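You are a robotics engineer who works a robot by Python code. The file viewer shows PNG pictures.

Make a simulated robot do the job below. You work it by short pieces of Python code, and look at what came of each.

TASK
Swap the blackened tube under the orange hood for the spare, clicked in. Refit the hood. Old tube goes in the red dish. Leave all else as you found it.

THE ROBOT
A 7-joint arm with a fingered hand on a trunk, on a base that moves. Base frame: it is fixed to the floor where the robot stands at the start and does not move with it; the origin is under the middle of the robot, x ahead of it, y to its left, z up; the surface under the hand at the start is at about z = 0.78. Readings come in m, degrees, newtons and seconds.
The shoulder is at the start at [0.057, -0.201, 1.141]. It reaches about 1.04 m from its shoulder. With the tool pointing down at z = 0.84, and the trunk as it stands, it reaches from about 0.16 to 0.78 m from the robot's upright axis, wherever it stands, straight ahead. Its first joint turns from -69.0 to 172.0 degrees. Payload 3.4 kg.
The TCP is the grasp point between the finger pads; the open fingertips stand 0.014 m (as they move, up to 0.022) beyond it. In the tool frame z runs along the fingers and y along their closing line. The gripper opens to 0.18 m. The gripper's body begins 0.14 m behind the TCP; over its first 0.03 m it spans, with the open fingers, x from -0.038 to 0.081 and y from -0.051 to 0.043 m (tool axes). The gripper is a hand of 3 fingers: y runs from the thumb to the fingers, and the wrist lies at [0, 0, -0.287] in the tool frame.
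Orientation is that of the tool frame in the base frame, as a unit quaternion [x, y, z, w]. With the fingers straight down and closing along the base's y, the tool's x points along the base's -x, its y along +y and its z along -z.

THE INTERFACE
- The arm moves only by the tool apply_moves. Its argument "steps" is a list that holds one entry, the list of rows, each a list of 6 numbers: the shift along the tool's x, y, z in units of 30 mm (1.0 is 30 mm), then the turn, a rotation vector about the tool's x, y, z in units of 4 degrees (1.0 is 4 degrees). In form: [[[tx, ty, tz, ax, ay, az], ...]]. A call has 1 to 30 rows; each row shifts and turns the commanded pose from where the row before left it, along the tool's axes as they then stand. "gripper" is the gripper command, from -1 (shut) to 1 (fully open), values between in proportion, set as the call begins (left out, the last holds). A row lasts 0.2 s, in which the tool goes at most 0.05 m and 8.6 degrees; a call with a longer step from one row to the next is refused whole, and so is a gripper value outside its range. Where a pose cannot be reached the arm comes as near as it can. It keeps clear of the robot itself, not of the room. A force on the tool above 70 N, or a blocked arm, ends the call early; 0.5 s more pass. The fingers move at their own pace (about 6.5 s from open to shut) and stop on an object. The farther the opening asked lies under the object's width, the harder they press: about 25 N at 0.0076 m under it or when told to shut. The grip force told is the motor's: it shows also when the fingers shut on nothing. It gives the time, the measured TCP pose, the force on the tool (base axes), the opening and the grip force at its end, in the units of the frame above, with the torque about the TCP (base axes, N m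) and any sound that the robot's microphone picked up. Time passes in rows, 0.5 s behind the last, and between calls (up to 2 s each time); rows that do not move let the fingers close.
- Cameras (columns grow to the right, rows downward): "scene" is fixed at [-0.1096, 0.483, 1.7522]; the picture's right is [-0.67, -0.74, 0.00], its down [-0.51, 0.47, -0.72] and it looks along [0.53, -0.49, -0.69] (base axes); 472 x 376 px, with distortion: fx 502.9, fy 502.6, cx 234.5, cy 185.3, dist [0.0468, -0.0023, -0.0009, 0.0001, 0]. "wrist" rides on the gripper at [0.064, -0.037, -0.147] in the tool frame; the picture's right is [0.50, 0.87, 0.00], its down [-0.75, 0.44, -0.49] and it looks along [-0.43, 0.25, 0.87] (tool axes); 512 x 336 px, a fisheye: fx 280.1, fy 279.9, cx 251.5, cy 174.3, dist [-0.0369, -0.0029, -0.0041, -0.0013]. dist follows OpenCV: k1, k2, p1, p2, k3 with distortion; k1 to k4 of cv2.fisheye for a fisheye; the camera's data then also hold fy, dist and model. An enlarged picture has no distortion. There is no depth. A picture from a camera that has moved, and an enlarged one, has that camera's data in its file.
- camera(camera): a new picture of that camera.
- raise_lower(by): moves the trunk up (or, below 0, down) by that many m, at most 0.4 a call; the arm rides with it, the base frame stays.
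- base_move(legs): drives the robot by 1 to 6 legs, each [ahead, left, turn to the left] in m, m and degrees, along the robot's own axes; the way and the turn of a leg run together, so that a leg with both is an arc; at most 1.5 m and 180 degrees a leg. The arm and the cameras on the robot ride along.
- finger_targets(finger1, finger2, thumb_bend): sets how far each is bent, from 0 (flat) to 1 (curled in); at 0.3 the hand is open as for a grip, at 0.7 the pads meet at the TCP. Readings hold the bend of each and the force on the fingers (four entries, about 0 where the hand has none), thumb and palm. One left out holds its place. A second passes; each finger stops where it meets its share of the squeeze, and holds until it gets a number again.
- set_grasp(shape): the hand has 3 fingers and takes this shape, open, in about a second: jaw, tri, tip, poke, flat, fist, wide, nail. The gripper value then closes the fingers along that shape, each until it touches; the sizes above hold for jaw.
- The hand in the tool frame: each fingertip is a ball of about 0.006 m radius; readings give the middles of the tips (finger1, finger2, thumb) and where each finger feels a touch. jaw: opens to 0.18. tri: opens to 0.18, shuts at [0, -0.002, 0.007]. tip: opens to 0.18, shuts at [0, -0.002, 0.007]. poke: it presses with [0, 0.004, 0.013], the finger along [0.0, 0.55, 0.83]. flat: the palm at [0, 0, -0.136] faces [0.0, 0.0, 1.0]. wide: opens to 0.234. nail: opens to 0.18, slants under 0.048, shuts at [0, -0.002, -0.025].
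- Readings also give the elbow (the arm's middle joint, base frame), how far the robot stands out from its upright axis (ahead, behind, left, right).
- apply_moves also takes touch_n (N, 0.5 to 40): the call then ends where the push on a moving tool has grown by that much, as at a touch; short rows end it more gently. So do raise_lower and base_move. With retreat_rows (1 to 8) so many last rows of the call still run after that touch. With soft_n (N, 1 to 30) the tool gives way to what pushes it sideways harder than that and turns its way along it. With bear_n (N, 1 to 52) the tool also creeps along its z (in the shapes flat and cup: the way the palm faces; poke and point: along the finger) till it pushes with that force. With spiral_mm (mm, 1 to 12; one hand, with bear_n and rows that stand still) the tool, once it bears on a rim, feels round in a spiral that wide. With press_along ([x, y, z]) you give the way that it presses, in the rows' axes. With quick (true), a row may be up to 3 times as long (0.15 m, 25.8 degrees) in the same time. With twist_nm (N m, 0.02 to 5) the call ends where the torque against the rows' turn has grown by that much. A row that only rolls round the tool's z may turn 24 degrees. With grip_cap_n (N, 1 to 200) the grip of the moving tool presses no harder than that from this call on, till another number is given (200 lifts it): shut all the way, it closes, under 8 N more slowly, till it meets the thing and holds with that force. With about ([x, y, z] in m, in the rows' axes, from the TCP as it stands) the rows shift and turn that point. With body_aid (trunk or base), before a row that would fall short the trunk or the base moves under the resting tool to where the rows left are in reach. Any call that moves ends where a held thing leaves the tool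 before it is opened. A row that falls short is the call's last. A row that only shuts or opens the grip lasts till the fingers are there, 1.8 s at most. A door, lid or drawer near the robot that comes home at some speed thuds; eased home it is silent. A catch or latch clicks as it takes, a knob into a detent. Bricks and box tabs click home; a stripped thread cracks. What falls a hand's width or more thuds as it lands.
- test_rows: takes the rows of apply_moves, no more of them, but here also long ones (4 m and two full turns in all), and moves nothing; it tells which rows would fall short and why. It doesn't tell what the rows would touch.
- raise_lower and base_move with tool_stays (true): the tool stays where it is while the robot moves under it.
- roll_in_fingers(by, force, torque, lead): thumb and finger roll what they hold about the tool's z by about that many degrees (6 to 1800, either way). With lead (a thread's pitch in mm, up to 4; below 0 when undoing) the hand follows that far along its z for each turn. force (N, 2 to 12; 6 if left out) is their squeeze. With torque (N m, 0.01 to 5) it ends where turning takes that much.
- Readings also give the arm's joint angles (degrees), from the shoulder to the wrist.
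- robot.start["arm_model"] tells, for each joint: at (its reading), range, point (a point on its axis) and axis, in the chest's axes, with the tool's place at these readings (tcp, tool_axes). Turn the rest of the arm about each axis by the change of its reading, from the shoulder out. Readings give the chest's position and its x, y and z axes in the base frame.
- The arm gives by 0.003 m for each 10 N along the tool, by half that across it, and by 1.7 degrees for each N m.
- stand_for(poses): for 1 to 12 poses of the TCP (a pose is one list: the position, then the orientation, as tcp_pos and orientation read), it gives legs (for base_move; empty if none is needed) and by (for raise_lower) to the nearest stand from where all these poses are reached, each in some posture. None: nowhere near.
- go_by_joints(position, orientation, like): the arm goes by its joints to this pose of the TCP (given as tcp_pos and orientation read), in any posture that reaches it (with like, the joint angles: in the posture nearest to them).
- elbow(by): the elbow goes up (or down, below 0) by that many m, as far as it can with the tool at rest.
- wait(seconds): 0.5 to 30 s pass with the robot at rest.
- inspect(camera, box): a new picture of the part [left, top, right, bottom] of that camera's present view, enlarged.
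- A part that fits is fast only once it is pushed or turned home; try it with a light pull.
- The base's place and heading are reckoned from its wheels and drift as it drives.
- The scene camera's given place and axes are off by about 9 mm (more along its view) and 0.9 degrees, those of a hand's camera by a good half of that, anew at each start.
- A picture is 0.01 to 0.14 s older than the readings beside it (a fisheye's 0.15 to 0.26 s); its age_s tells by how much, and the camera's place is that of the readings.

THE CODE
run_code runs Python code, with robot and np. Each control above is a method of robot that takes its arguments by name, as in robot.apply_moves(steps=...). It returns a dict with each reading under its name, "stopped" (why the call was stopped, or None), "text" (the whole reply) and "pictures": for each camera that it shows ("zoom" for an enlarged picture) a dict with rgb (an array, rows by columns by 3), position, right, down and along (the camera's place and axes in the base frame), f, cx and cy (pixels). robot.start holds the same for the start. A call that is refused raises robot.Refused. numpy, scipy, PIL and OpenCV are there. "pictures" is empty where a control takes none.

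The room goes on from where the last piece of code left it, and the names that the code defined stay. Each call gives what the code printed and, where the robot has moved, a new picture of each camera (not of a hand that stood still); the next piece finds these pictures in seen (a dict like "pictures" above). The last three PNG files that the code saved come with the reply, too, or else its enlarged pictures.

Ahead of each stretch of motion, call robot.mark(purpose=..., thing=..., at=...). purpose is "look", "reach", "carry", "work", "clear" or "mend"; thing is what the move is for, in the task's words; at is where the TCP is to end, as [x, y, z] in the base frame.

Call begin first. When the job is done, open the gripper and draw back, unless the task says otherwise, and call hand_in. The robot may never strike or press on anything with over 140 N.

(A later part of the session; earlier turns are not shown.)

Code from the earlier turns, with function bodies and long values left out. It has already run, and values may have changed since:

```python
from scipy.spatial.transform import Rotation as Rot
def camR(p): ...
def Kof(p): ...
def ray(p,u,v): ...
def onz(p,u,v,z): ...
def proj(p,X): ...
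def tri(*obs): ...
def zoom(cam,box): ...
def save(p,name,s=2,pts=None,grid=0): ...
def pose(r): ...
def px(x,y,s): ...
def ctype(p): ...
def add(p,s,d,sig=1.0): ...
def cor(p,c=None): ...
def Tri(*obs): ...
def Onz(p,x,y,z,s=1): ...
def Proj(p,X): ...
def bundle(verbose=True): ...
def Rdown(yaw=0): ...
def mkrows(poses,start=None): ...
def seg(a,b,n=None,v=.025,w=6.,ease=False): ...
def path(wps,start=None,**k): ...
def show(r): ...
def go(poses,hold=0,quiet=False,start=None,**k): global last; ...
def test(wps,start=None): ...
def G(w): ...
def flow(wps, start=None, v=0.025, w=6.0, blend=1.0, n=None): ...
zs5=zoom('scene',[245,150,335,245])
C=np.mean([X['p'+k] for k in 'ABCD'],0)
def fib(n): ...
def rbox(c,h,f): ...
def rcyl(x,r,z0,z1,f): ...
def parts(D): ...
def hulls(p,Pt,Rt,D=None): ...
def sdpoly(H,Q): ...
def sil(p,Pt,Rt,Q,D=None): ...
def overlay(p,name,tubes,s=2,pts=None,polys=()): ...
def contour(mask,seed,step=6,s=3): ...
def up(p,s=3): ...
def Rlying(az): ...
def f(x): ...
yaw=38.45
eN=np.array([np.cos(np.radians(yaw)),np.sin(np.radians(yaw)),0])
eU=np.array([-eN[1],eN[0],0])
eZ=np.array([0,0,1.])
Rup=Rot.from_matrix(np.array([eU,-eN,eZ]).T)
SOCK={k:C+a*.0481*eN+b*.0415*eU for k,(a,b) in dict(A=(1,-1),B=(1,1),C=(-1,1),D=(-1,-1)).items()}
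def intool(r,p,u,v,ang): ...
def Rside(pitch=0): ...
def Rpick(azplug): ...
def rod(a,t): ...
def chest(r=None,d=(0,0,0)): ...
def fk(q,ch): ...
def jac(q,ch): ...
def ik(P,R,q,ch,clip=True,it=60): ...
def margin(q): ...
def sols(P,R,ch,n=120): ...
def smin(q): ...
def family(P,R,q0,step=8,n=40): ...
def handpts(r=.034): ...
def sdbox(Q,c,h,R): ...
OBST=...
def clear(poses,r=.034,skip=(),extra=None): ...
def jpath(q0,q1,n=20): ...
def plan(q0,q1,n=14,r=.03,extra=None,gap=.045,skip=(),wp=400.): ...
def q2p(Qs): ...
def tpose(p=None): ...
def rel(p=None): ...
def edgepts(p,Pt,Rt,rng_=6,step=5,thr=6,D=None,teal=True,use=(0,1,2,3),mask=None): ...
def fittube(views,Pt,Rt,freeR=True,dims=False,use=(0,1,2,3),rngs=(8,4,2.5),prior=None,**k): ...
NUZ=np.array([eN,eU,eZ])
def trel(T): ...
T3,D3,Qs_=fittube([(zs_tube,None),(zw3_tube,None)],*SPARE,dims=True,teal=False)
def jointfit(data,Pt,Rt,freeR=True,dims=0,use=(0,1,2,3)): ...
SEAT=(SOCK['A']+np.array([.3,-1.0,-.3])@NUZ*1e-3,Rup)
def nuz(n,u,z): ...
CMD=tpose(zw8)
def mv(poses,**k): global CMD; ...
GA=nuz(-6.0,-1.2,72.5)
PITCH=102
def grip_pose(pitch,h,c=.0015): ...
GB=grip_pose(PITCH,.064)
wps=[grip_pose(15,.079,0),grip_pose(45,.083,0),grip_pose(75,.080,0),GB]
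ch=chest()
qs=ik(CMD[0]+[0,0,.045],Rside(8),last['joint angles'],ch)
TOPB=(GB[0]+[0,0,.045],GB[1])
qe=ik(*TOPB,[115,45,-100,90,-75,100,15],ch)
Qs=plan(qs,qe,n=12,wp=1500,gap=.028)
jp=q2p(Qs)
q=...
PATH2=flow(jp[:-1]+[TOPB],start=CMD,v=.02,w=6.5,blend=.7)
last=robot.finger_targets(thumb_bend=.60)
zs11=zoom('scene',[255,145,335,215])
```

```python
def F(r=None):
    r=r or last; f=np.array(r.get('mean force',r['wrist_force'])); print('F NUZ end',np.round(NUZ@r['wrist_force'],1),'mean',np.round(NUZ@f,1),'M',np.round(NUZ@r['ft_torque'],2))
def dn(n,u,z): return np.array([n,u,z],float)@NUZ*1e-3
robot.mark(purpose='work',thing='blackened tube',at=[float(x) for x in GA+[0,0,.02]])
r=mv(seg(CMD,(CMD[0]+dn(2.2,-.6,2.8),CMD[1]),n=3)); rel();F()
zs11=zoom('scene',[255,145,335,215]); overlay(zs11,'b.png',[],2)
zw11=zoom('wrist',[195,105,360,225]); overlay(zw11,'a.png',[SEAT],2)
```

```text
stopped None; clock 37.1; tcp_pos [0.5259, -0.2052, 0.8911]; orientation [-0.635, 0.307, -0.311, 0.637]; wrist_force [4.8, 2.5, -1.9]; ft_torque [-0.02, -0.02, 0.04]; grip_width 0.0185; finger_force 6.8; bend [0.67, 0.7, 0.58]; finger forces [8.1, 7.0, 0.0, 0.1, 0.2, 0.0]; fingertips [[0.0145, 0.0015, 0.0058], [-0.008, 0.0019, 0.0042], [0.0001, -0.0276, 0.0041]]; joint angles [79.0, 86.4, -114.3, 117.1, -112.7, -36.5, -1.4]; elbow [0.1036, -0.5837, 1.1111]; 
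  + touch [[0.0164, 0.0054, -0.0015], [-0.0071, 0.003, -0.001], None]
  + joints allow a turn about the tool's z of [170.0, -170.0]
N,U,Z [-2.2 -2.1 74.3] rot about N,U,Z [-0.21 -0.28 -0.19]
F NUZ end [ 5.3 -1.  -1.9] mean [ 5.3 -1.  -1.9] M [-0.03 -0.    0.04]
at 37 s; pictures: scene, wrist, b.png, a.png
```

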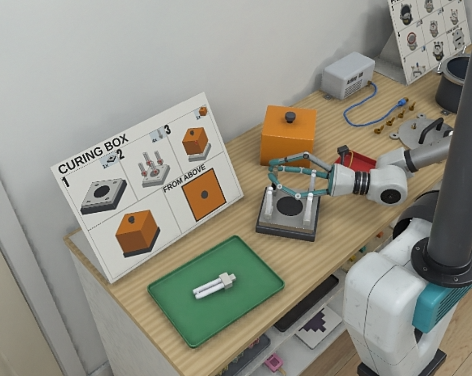

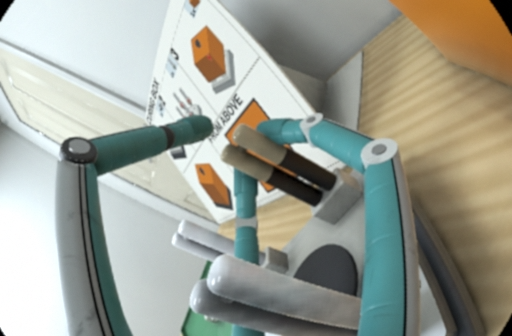

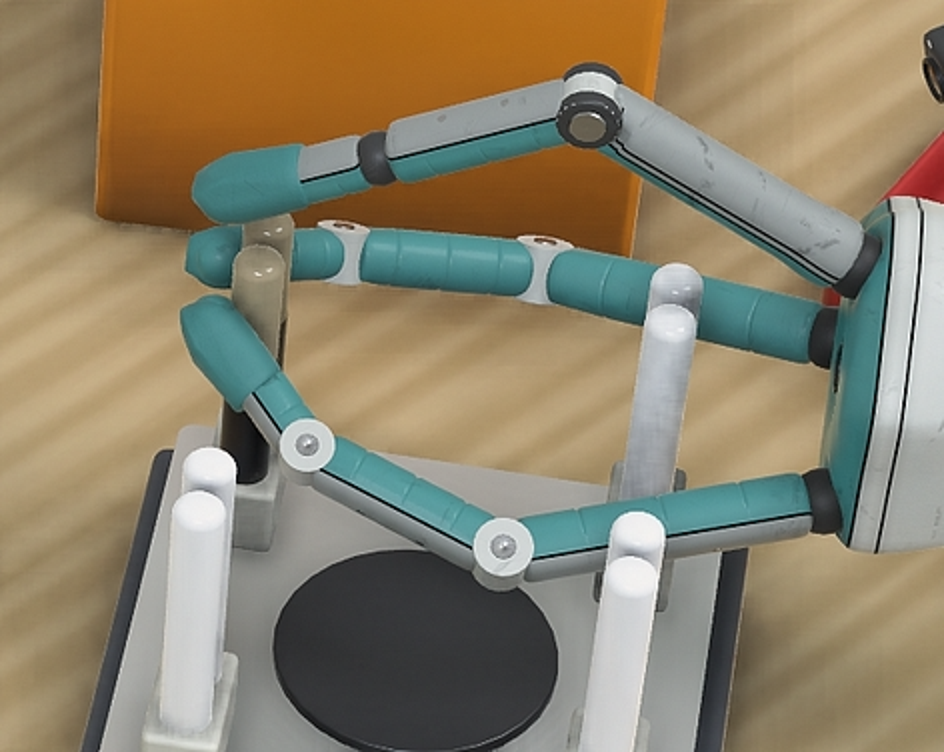

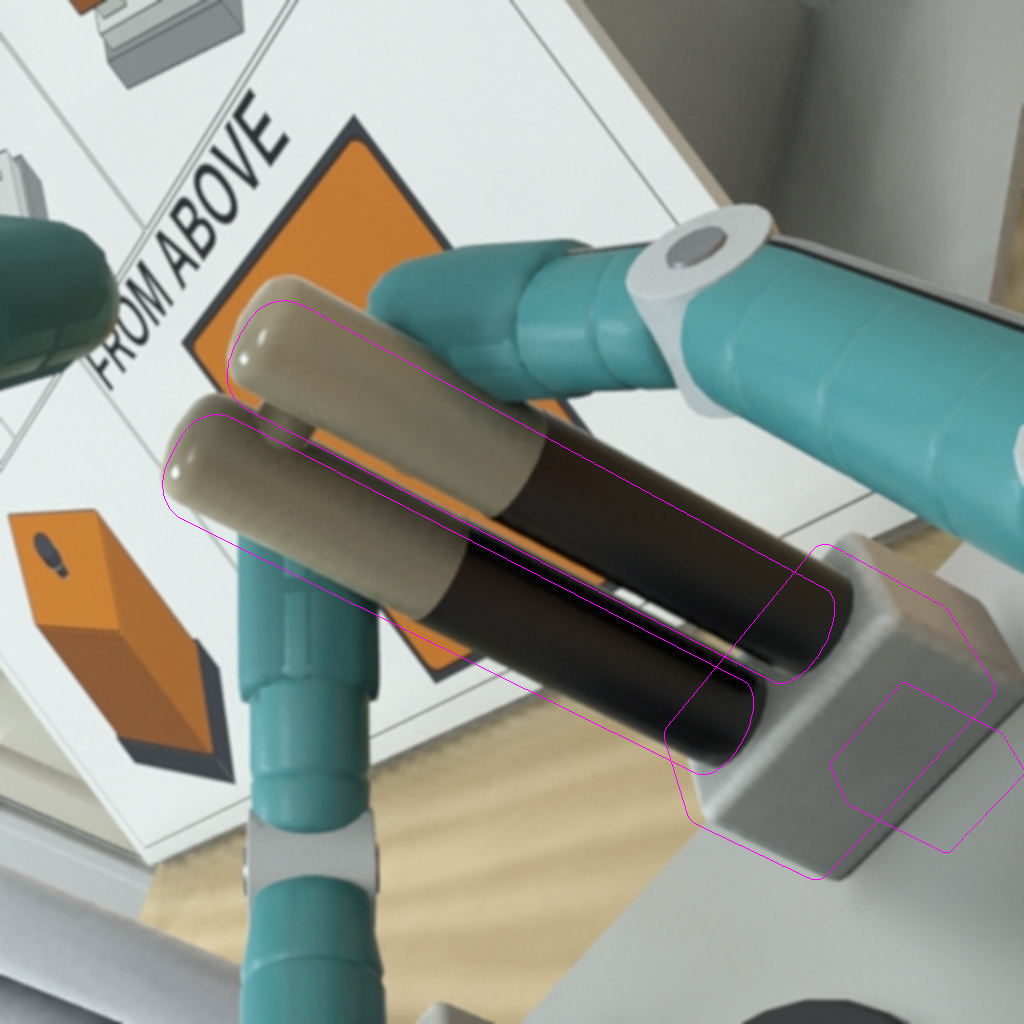

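```python
robot.mark(purpose='mend',thing='blackened tube',at=[float(x) for x in GB[0]])
r=mv([CMD],hold=1,gripper=G(.046)); rel();F()
zs12=zoom('scene',[245,150,335,245]); overlay(zs12,'b.png',[],3)
zw12=zoom('wrist',[205,105,375,235]); overlay(zw12,'a.png',[SEAT],2)
```

```text
stopped None; clock 38.8; tcp_pos [0.524, -0.2067, 0.8924]; orientation [-0.635, 0.307, -0.311, 0.637]; wrist_force [0.7, -0.7, 1.0]; ft_torque [0.0, 0.01, 0.05]; grip_width 0.0381; finger_force 0.1; bend [0.64, 0.68, 0.6]; finger forces [0.8, 0.1, 0.0, 0.0, 0.1, 0.0]; fingertips [[0.0198, 0.0054, 0.0054], [-0.0136, 0.0046, 0.0043], [-0.0007, -0.0241, 0.0043]]; joint angles [79.0, 86.6, -114.4, 117.2, -112.9, -36.5, -1.2]; elbow [0.0999, -0.5846, 1.1102]; 
  + mean force [2.12, 0.89, -0.62]
  + touch [[0.0177, 0.0057, 0.0], None, None]
  + joints allow a turn about the tool's z of [170.0, -170.0]
N,U,Z [-4.4 -2.1 74.6] rot about N,U,Z [-0.23 -0.28 -0.19]
F NUZ end [ 0.1 -1.   1. ] mean [ 2.2 -0.6 -0.6] M [0.01 0.01 0.05]
at 39 s; pictures: scene, wrist, b.png, a.png
```

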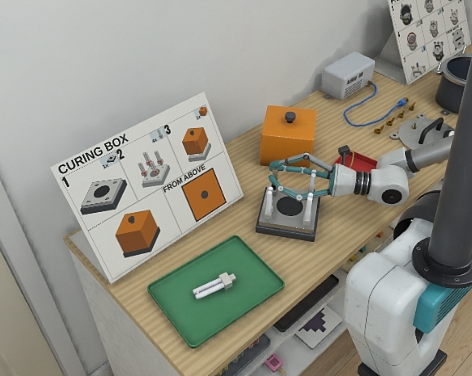

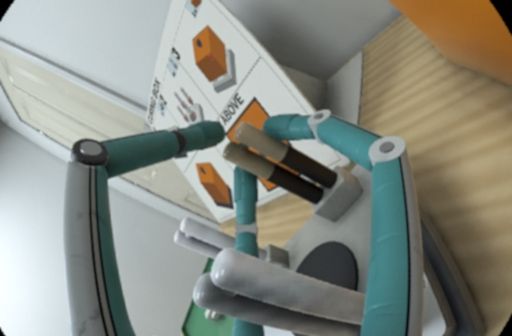

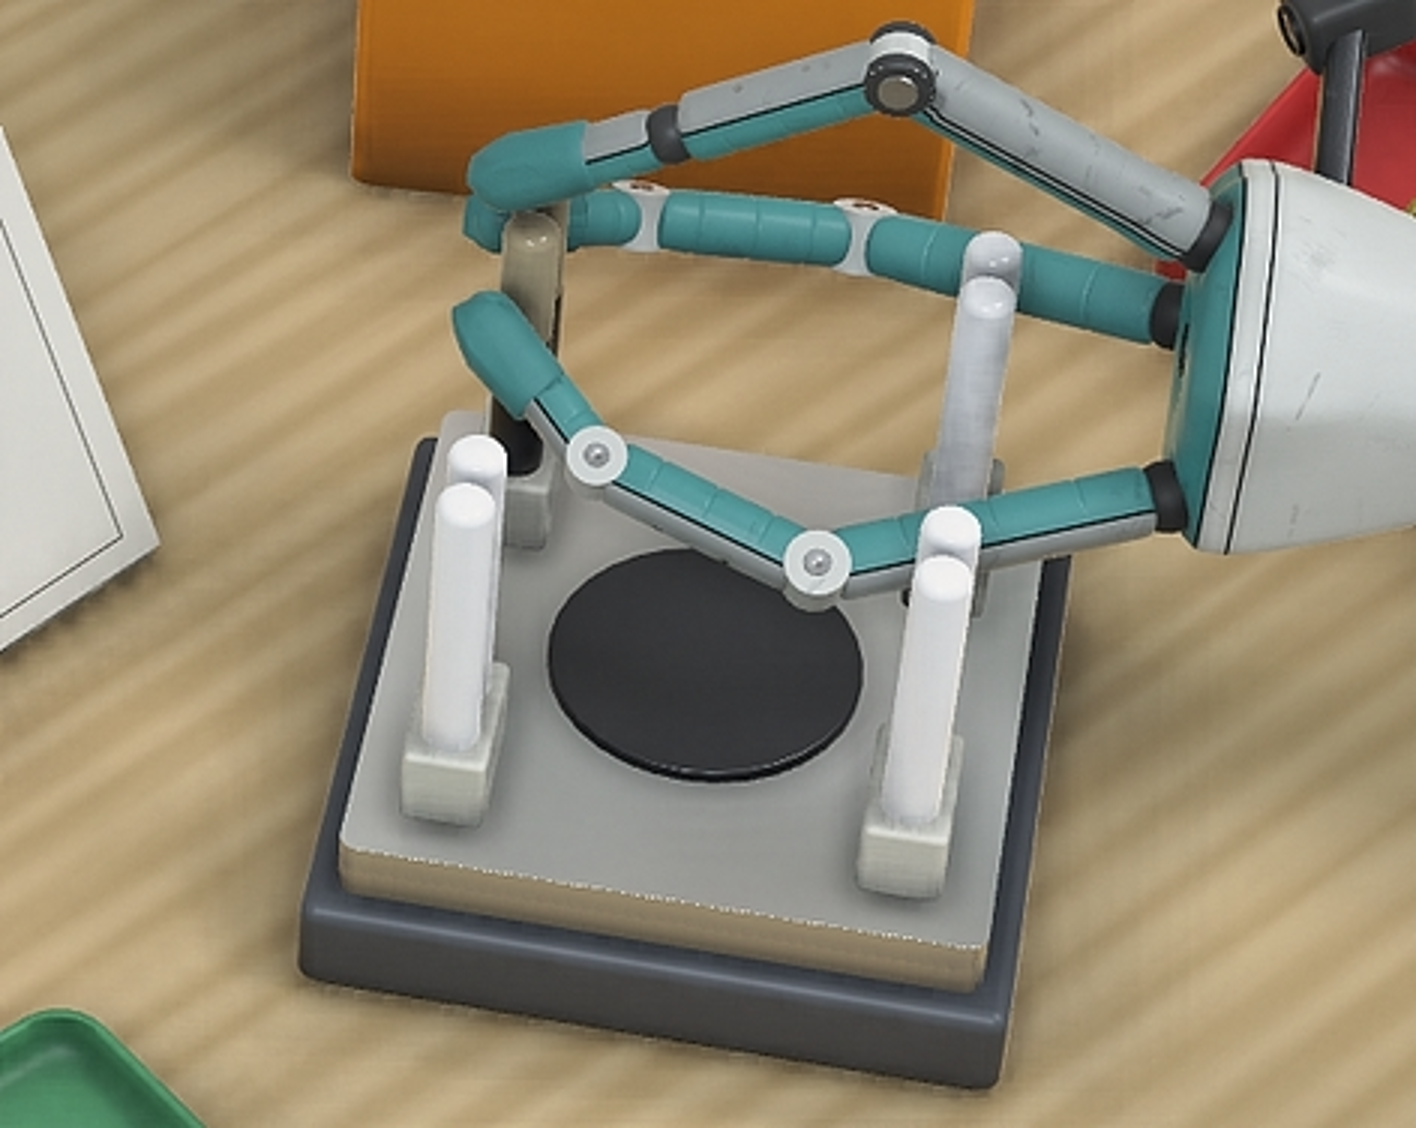

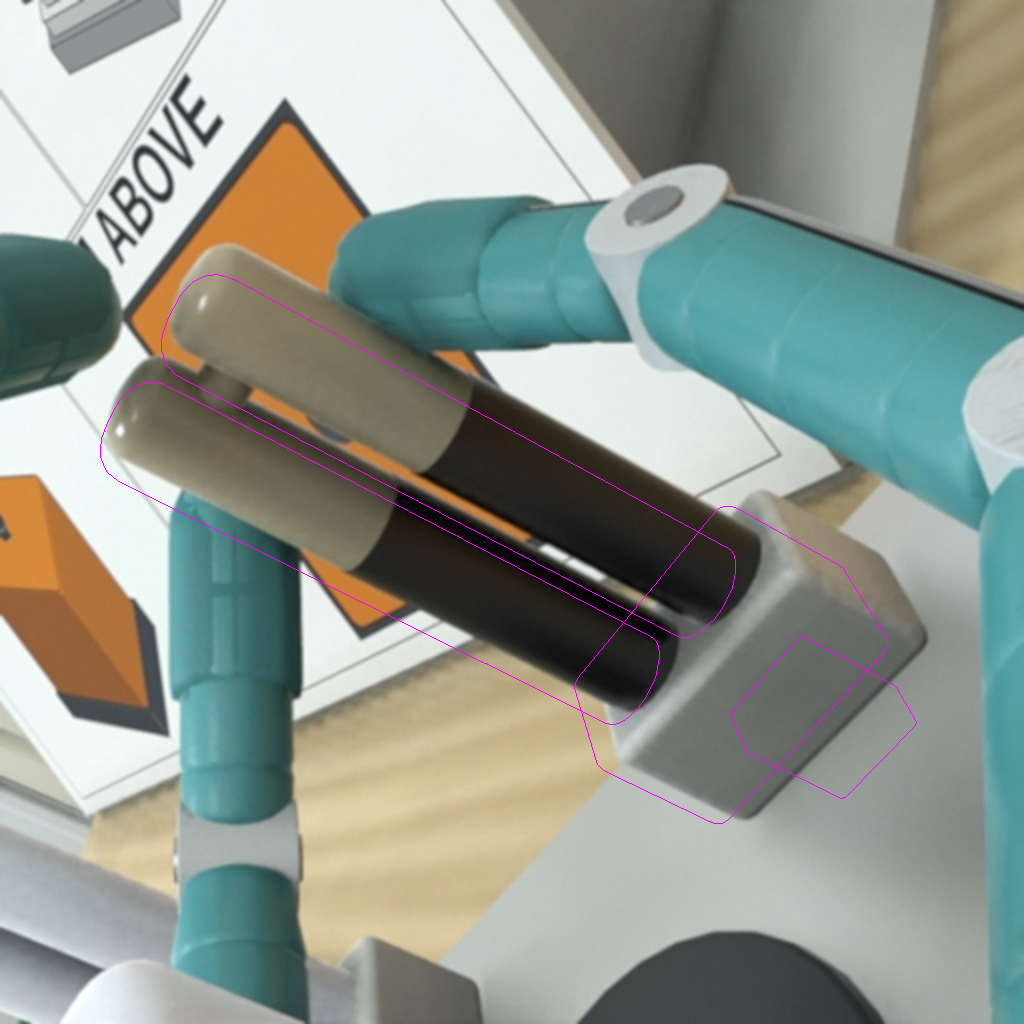

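```python
def boxshift(p0,p1,pairs):
    A=np.array([Onz(p0,*a,z,3)[:2] for a,b,z in pairs]);B=np.array([Onz(p1,*b,z,3)[:2] for a,b,z in pairs])
    a0,b0=A.mean(0),B.mean(0); Hm=(A-a0).T@(B-b0); th=np.arctan2(Hm[0,1]-Hm[1,0],Hm[0,0]+Hm[1,1]); Rz=Rot.from_rotvec([0,0,th])
    t=np.r_[b0,0]-Rz.apply(np.r_[a0,0]); print('deg',np.degrees(th),'res',np.abs(Rz.apply(np.c_[A,0*A[:,0]])[:,:2]+t[:2]-B).max()); return Rz,t
Rz,t=boxshift(zs5,zs12,[((463,479),(477,463),.902),((454,528),(466,512),.902),((939,536),(951,535),.902),((934,588),(943,585),.902),((965,258),(993,259),.902),((960,304),(987,304),.902),((502,252),(532,240),.902),((329,868),(338,845),.8155),((984,948),(989,949),.8155)])
C_orig=C.copy(); yaw_orig=yaw; SOCK_orig=dict(SOCK); SEAT_orig=SEAT
def applyshift(Rz,t):
    global C,SOCK,SEAT,eN,eU,NUZ,Rup,yaw
    C=Rz.apply(C)+t; SOCK={k:Rz.apply(v)+t for k,v in SOCK.items()}; eN=Rz.apply(eN);eU=Rz.apply(eU);NUZ=np.array([eN,eU,eZ]);Rup=Rz*Rup;SEAT=(Rz.apply(SEAT[0])+t,Rup); yaw=np.degrees(np.arctan2(eN[1],eN[0]))
    for k in 'ABCD': OBST[k]=(SOCK[k]+[0,0,.045],np.array([.0135,.006,.045]),Rup)
    OBST['plate']=(np.r_[C[:2],.798],np.array([.075,.075,.019]),Rup)
applyshift(Rz,t); print(C,C-C_orig,yaw,SEAT[0]); rel()
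zw12=zoom('wrist',[205,105,375,235]); overlay(zw12,'a.png',[SEAT],2)
GB=grip_pose(PITCH,.064); TOPB=(GB[0]+[0,0,.04],GB[1])
qs=ik(CMD[0]+dn(-1,-3,42),Rside(8),last['joint angles'],ch); qe=ik(*TOPB,[115,45,-100,90,-75,100,15],ch)
Qs=plan(qs,qe,n=12,wp=1500,gap=.028); jp=q2p(Qs)
PATH2=flow([(CMD[0]+dn(-1,-2.5,10),CMD[1])]+jp[:-1]+[TOPB],start=CMD,v=.017,w=6.5,blend=.7); print(len(PATH2),clear(PATH2,r=.029))
r=test(PATH2+[GB,(GB[0]+[0,0,.12],GB[1])],start=CMD)
```

```text
deg -2.5792513747902555 res 0.0004369239499608102
[ 0.4617 -0.2066  0.8163] [-0.0013 -0.0049 -0.    ] 35.87074862520975 [ 0.5259 -0.2127  0.816 ]
N,U,Z [ 1.5  3.  74.6] rot about N,U,Z [-0.23 -0.29  2.39]
21 {'hood': (0.08, 1), 'knob': (0.144, 1), 'plate': (0.044, 0), 'card': (0.082, 20), 'dish': (0.057, 0), 'A': (0.001, 0), 'B': (0.022, 0), 'C': (0.013, 2), 'D': (0.015, 1)}
every row is in reach
fingertips at the last pose, as now bent (base frame): [[0.533, -0.229, 1.002], [0.515, -0.203, 1.002], [0.545, -0.197, 0.998]]
at 42 s; pictures: scene, wrist, a.png
```

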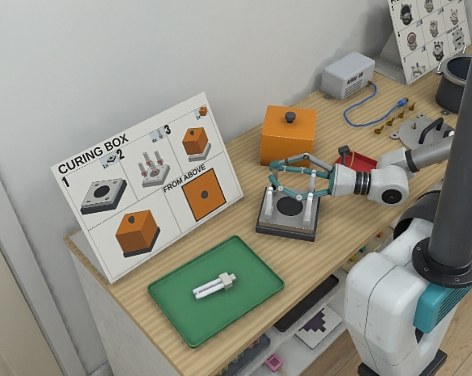

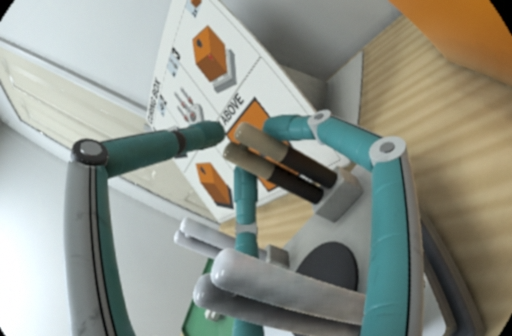

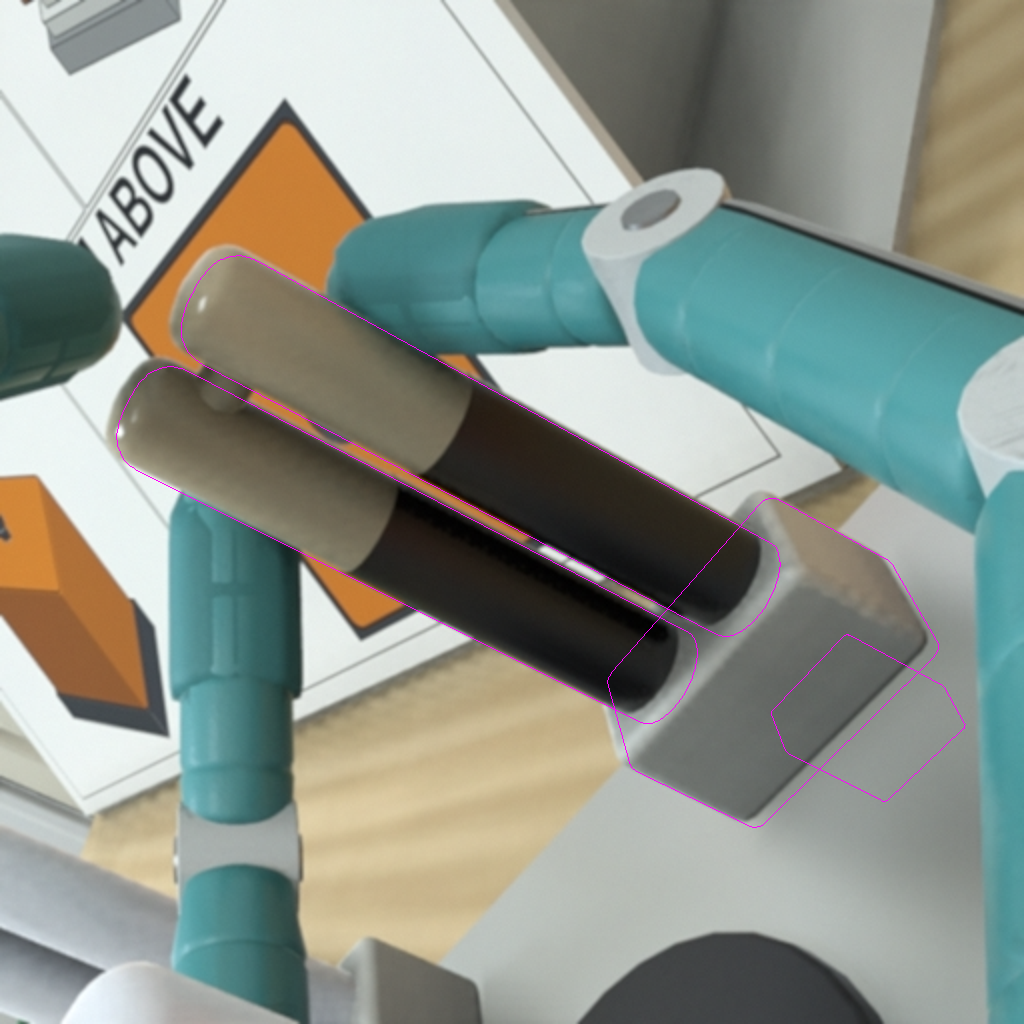

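```python
robot.mark(purpose='mend',thing='blackened tube',at=[float(x) for x in GB[0]])
r=mv([(CMD[0]+dn(0,-1.5,0),CMD[1])],hold=2,gripper=G(.054)); rel();F()
```

```text
stopped None; clock 43.4; tcp_pos [0.5248, -0.2086, 0.8911]; orientation [-0.635, 0.307, -0.311, 0.637]; wrist_force [0.6, -0.3, -0.7]; ft_torque [-0.01, -0.01, -0.01]; grip_width 0.0539; finger_force 0.1; bend [0.58, 0.58, 0.58]; finger forces [0.1, 0.0, 0.0, 0.0, 0.0, 0.0]; fingertips [[0.0303, 0.0162, 0.0075], [-0.028, 0.016, 0.0074], [0.0, -0.0334, 0.0072]]; joint angles [79.1, 86.7, -114.2, 117.1, -113.2, -36.4, -0.8]; elbow [0.1043, -0.5814, 1.1129]; 
  + mean force [-0.1, 0.15, -0.05]
  + joints allow a turn about the tool's z of [170.0, -170.0]
N,U,Z [ 1.8  3.2 74.8] rot about N,U,Z [-0.34 -0.26  2.42]
F NUZ end [ 0.3 -0.6 -0.7] mean [ 0.   0.2 -0. ] M [-0.01 -0.   -0.01]
at 43 s; pictures: scene, wrist
```

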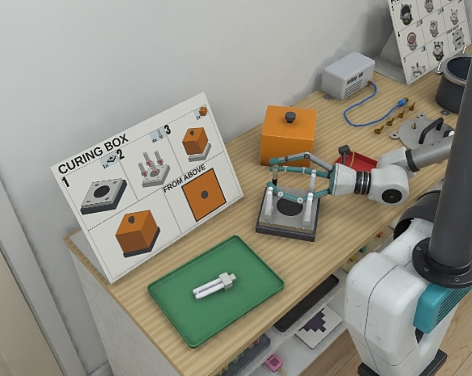

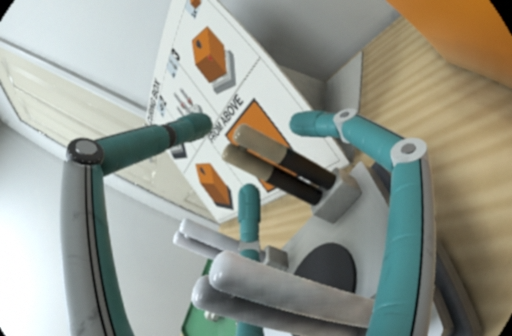

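```python
robot.mark(purpose='reach',thing='blackened tube',at=[float(x) for x in GB[0]])
PATH2=flow(jp[:-1]+[TOPB],start=CMD,v=.017,w=6.5,blend=.7); print(len(PATH2),clear(PATH2,r=.034))
t_=robot.test_rows(steps=[mkrows(PATH2,CMD)]); print(t_['text'])
if 'every row' in t_['text']:
    r=mv(PATH2,gripper=G(.04)); rel();F()
P,R=tpose(); tp=P+R.apply(last['fingertips'])
zs13=zoom('scene',[245,140,325,215]); overlay(zs13,'b.png',[SEAT],2,Proj(zs13,tp))
zw13=zoom('wrist',[180,70,330,210]); overlay(zw13,'a.png',[SEAT],2,Proj(zw13,tp))
```

```text
21 {'hood': (0.079, 0), 'knob': (0.144, 1), 'plate': (0.045, 0), 'card': (0.079, 20), 'dish': (0.061, 0), 'A': (0.005, 0), 'B': (0.02, 0), 'C': (0.012, 2), 'D': (0.015, 0)}
every row is in reach
fingertips at the last pose, as now bent (base frame): [[0.53, -0.244, 0.923], [0.497, -0.197, 0.923], [0.553, -0.192, 0.913]]
stopped None; clock 48.2; tcp_pos [0.527, -0.21, 0.9257]; orientation [0.885, -0.456, -0.045, 0.089]; wrist_force [-1.0, -0.6, -0.4]; ft_torque [0.02, 0.01, -0.02]; grip_width 0.0409; finger_force 0.0; bend [0.61, 0.61, 0.61]; finger forces [0.1, 0.0, 0.1, 0.0, 0.0, 0.0]; fingertips [[0.0216, 0.0129, 0.0081], [-0.0231, 0.0135, 0.0072], [-0.0003, -0.0266, 0.007]]; joint angles [114.4, 44.3, -105.2, 91.3, -76.2, 98.2, 9.8]; elbow [0.3429, -0.4473, 1.2229]; 
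  + joints allow a turn about the tool's z of [170.0, -180.0]
N,U,Z [  3.6  -0.  109.6] rot about N,U,Z [  0.37 101.57  -0.29]
F NUZ end [-1.2  0.1 -0.4] mean [-1.2  0.1 -0.4] M [ 0.02 -0.   -0.02]
at 48 s; pictures: scene, wrist, b.png, a.png
```

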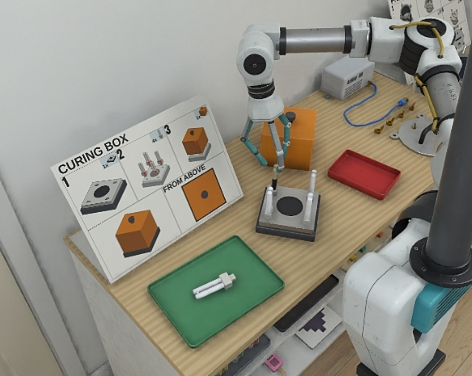

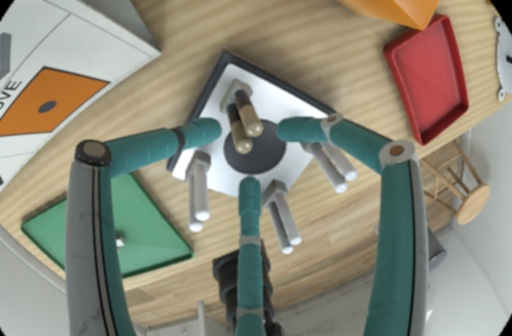

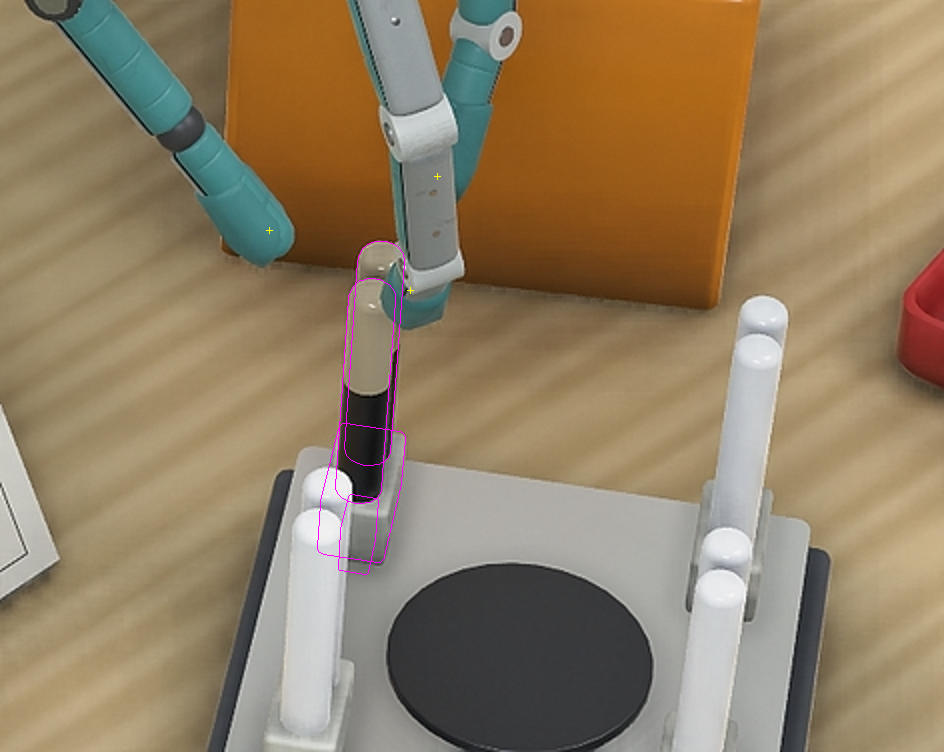

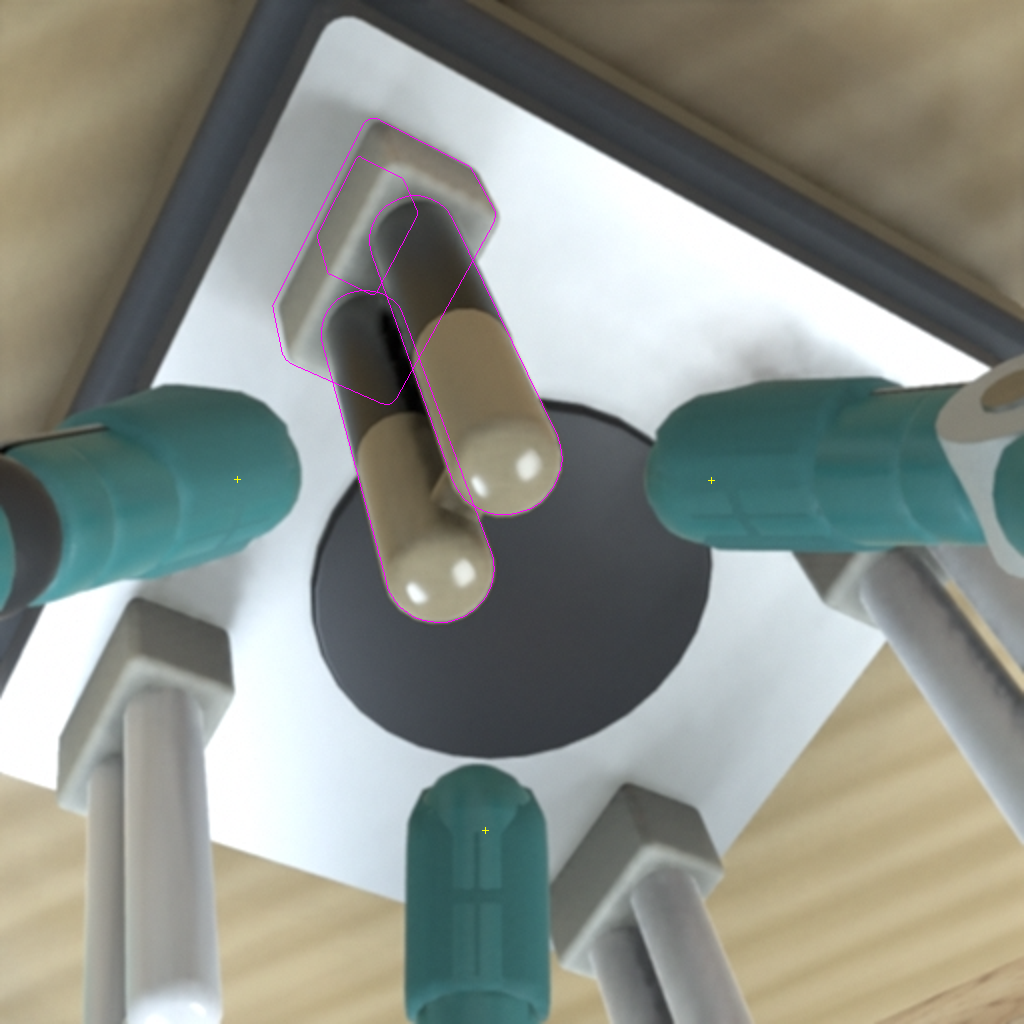

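```python
zw13d=zoom('wrist',[375,5,480,150])
r=mv(seg(CMD,(GB[0]+dn(-.5,-.6,0),GB[1]),n=6,ease=True),gripper=G(.034)); rel();F()
zw14a=zoom('wrist',[190,85,320,215])
r=mv([CMD],hold=2,gripper=-1,grip_cap_n=13); rel();F()
P,R=tpose(); tp=P+R.apply(last['fingertips'])
zs14=zoom('scene',[245,140,325,215]); overlay(zs14,'b.png',[SEAT],2,Proj(zs14,tp))
zw14=zoom('wrist',[190,85,320,215]); overlay(zw14,'a.png',[SEAT],2,Proj(zw14,tp))
print(np.round((tp-SEAT[0])@NUZ.T*1e3,1))
```

```text
stopped None; clock 49.7; tcp_pos [0.5281, -0.2111, 0.886]; orientation [0.884, -0.457, -0.045, 0.089]; wrist_force [-0.5, -1.0, 0.0]; ft_torque [0.0, 0.01, 0.01]; grip_width 0.0338; finger_force 0.0; bend [0.62, 0.62, 0.62]; finger forces [0.0, 0.1, 0.0, 0.0, 0.0, 0.0]; fingertips [[0.0201, 0.0118, 0.0078], [-0.0208, 0.0124, 0.0073], [0.0001, -0.0234, 0.0065]]; joint angles [111.0, 44.5, -106.1, 91.9, -78.7, 94.9, 10.2]; elbow [0.3459, -0.4483, 1.2076]; 
  + joints allow a turn about the tool's z of [160.0, -180.0]
N,U,Z [ 3.9 -1.6 71.2] rot about N,U,Z [  0.4  101.54  -0.33]
F NUZ end [-1.  -0.5  0. ] mean [-1.  -0.5  0. ] M [0.01 0.01 0.01]
stopped None; clock 52.1; tcp_pos [0.5283, -0.2118, 0.8855]; orientation [0.884, -0.457, -0.045, 0.089]; wrist_force [-0.5, -0.1, 0.3]; ft_torque [0.03, -0.03, 0.04]; grip_width 0.0135; finger_force 13.3; bend [0.66, 0.66, 0.69]; finger forces [11.3, 10.8, 0.0, 0.0, 11.4, 0.1]; fingertips [[0.0144, 0.0095, 0.0072], [-0.0143, 0.0079, 0.0068], [-0.0007, -0.0064, 0.0055]]; joint angles [111.0, 44.6, -106.1, 92.0, -78.7, 94.8, 10.2]; elbow [0.3459, -0.4483, 1.2076]; 
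  + mean force [-0.66, -0.48, 0.28]
  + touch [[0.0113, 0.0058, 0.0063], [-0.0111, 0.006, 0.0063], [0.0002, -0.0028, 0.0057]]
  + joints allow a turn about the tool's z of [160.0, -180.0]
N,U,Z [ 3.3 -1.  70.3] rot about N,U,Z [  0.36 101.57  -0.34]
F NUZ end [-0.5  0.2  0.3] mean [-0.8 -0.   0.3] M [ 0.01 -0.04  0.04]
[[ -7.9 -14.3  65.4]
 [ -6.   14.4  65.5]
 [  8.2   0.7  63.9]]
at 52 s; pictures: scene, wrist, b.png, a.png
```

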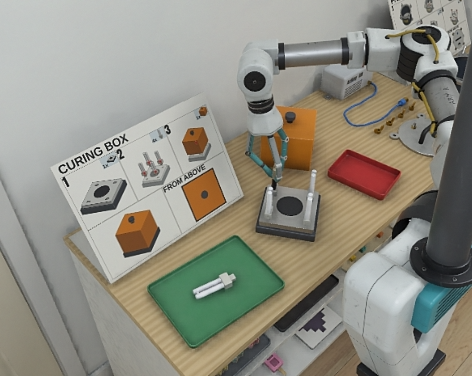

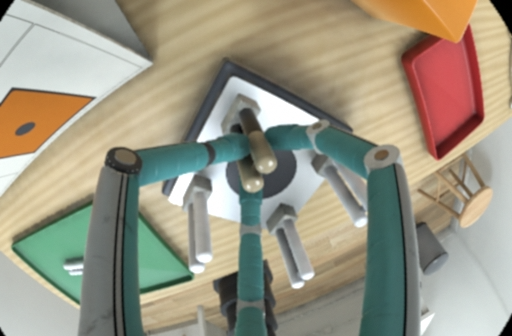

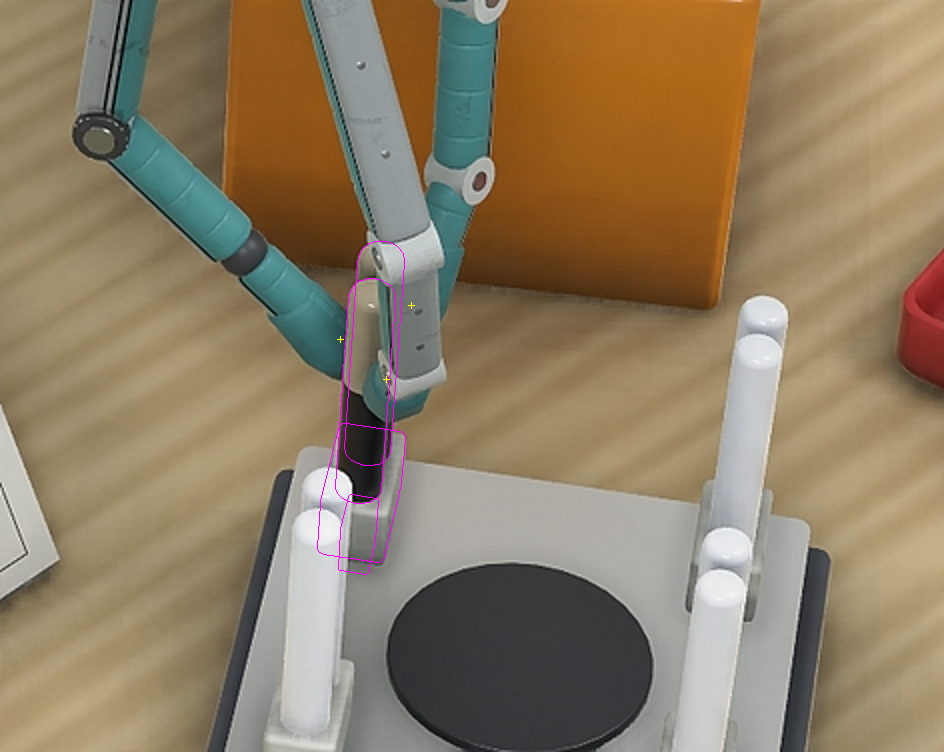

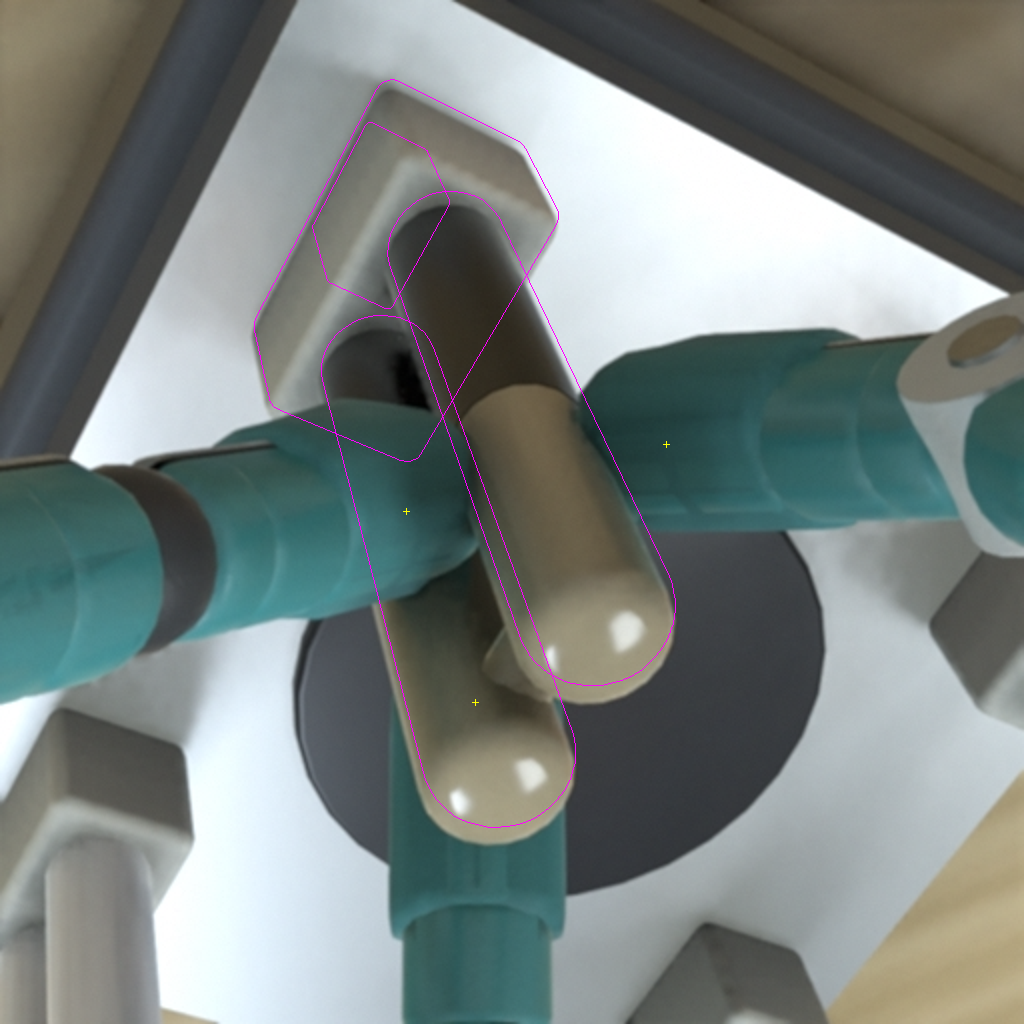

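```python
robot.mark(purpose='work',thing='blackened tube',at=[float(x) for x in CMD[0]+[0,0,.03]])
r=mv(seg(CMD,(CMD[0]+dn(0,0,8),CMD[1]),n=4)); rel();F()
zs15=zoom('scene',[245,150,335,245]); overlay(zs15,'b.png',[SEAT],3)
zw15=zoom('wrist',[190,85,320,215]); overlay(zw15,'a.png',[SEAT],2)
```

```text
stopped None; clock 54.2; tcp_pos [0.5283, -0.2097, 0.8936]; orientation [0.884, -0.457, -0.045, 0.089]; wrist_force [-0.4, 0.1, -0.4]; ft_torque [0.02, -0.02, 0.01]; grip_width 0.0127; finger_force 13.3; bend [0.66, 0.66, 0.69]; finger forces [11.4, 10.4, 0.0, 0.0, 13.8, 0.0]; fingertips [[0.0141, 0.0083, 0.0068], [-0.0143, 0.0079, 0.0068], [-0.0007, -0.0064, 0.0055]]; joint angles [111.5, 44.5, -105.7, 91.8, -78.3, 95.7, 10.1]; elbow [0.3455, -0.4481, 1.2079]; 
  + touch [[0.0114, 0.0049, 0.0051], [-0.0104, 0.006, 0.0054], [-0.0003, -0.0029, 0.0066]]
  + joints allow a turn about the tool's z of [160.0, -180.0]
  + heard pop
N,U,Z [ 4.  -1.4 77.1] rot about N,U,Z [  0.34 101.43  -0.36]
F NUZ end [-0.3  0.3 -0.4] mean [-0.3  0.3 -0.4] M [ 0.   -0.03  0.01]
at 54 s; pictures: scene, wrist, b.png, a.png
```

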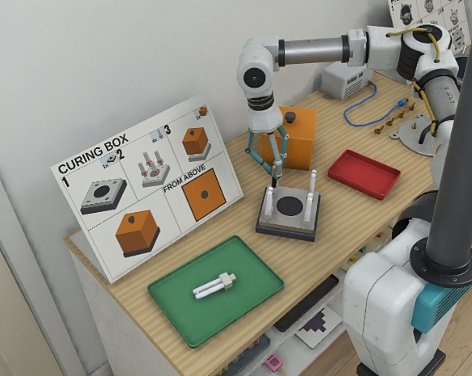

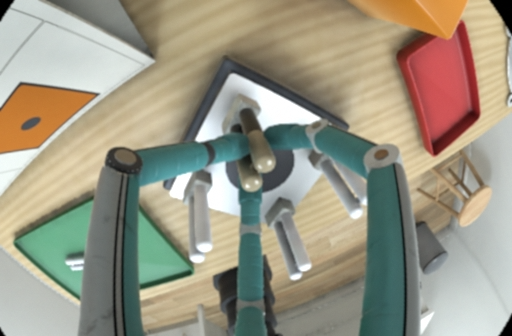

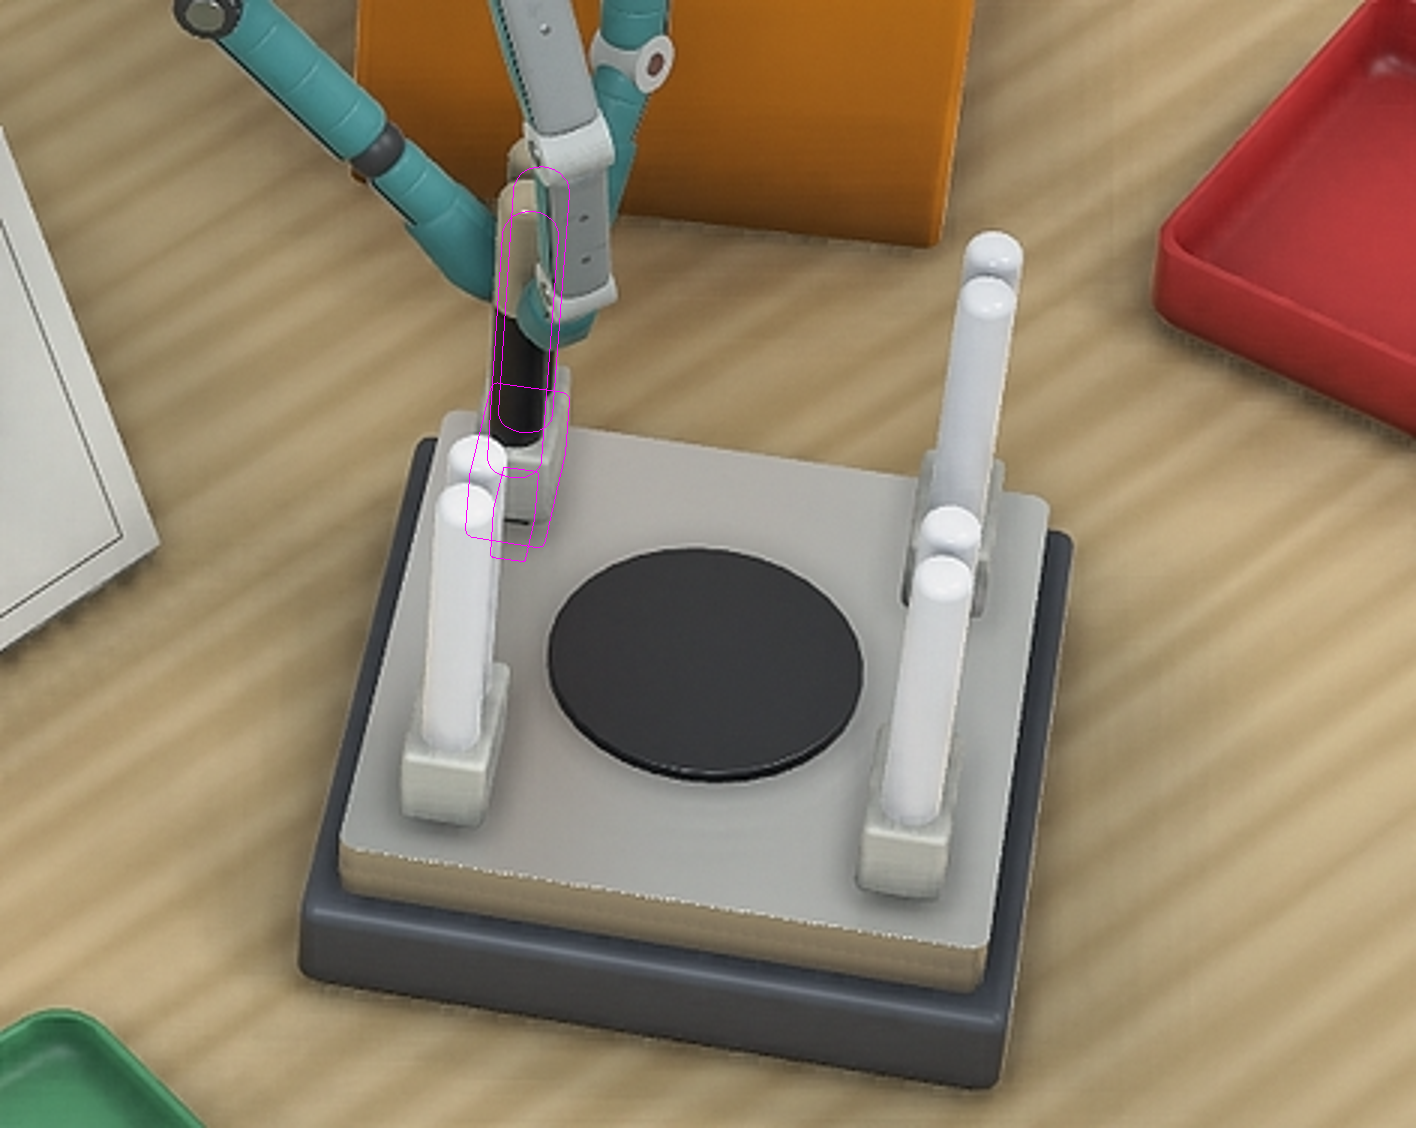

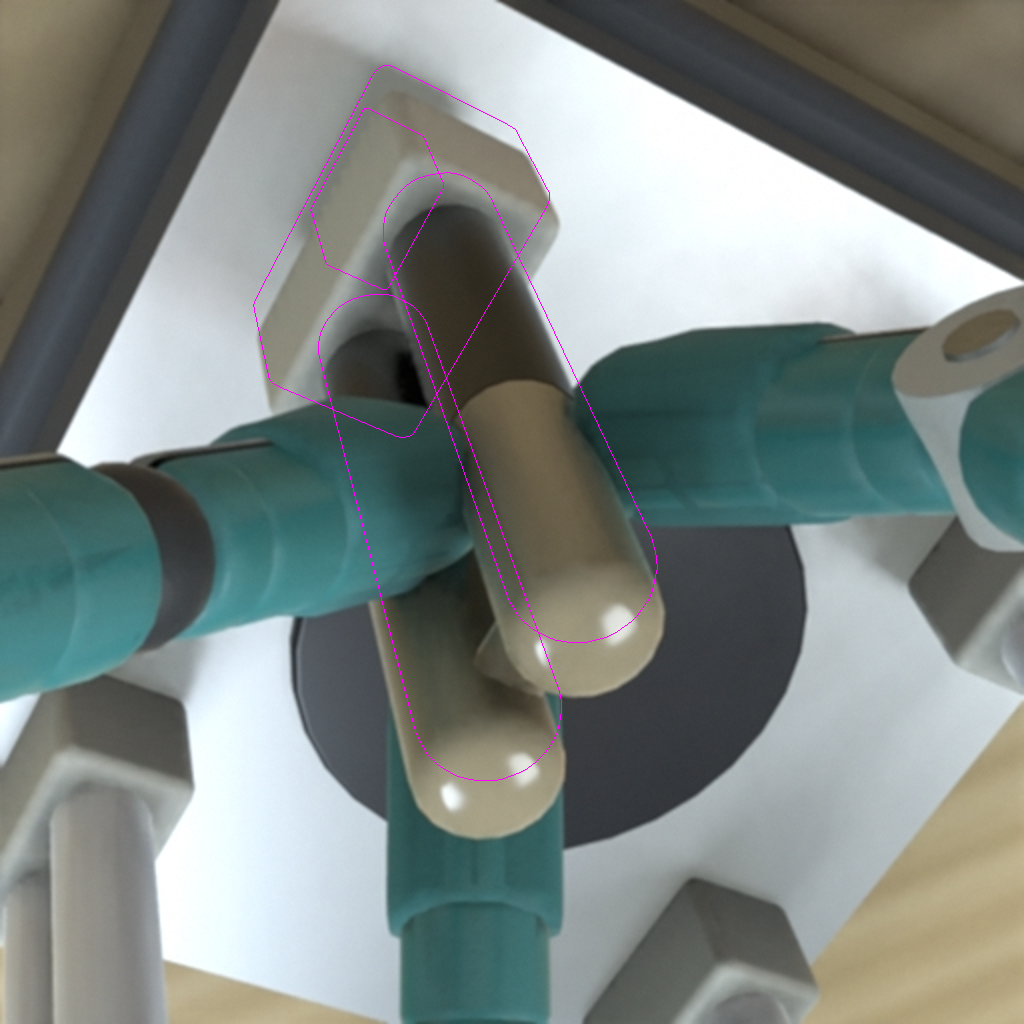

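```python
zsd=zoom('scene',[322,142,408,208]); overlay(zsd,'a.png',[],3); overlay(zw13d,'b.png',[],2)
zw15s=zoom('wrist',[40,230,110,295]); overlay(zw15s,'c.png',[T3],1)
```

```text
at 54 s; pictures: a.png, b.png, c.png
```

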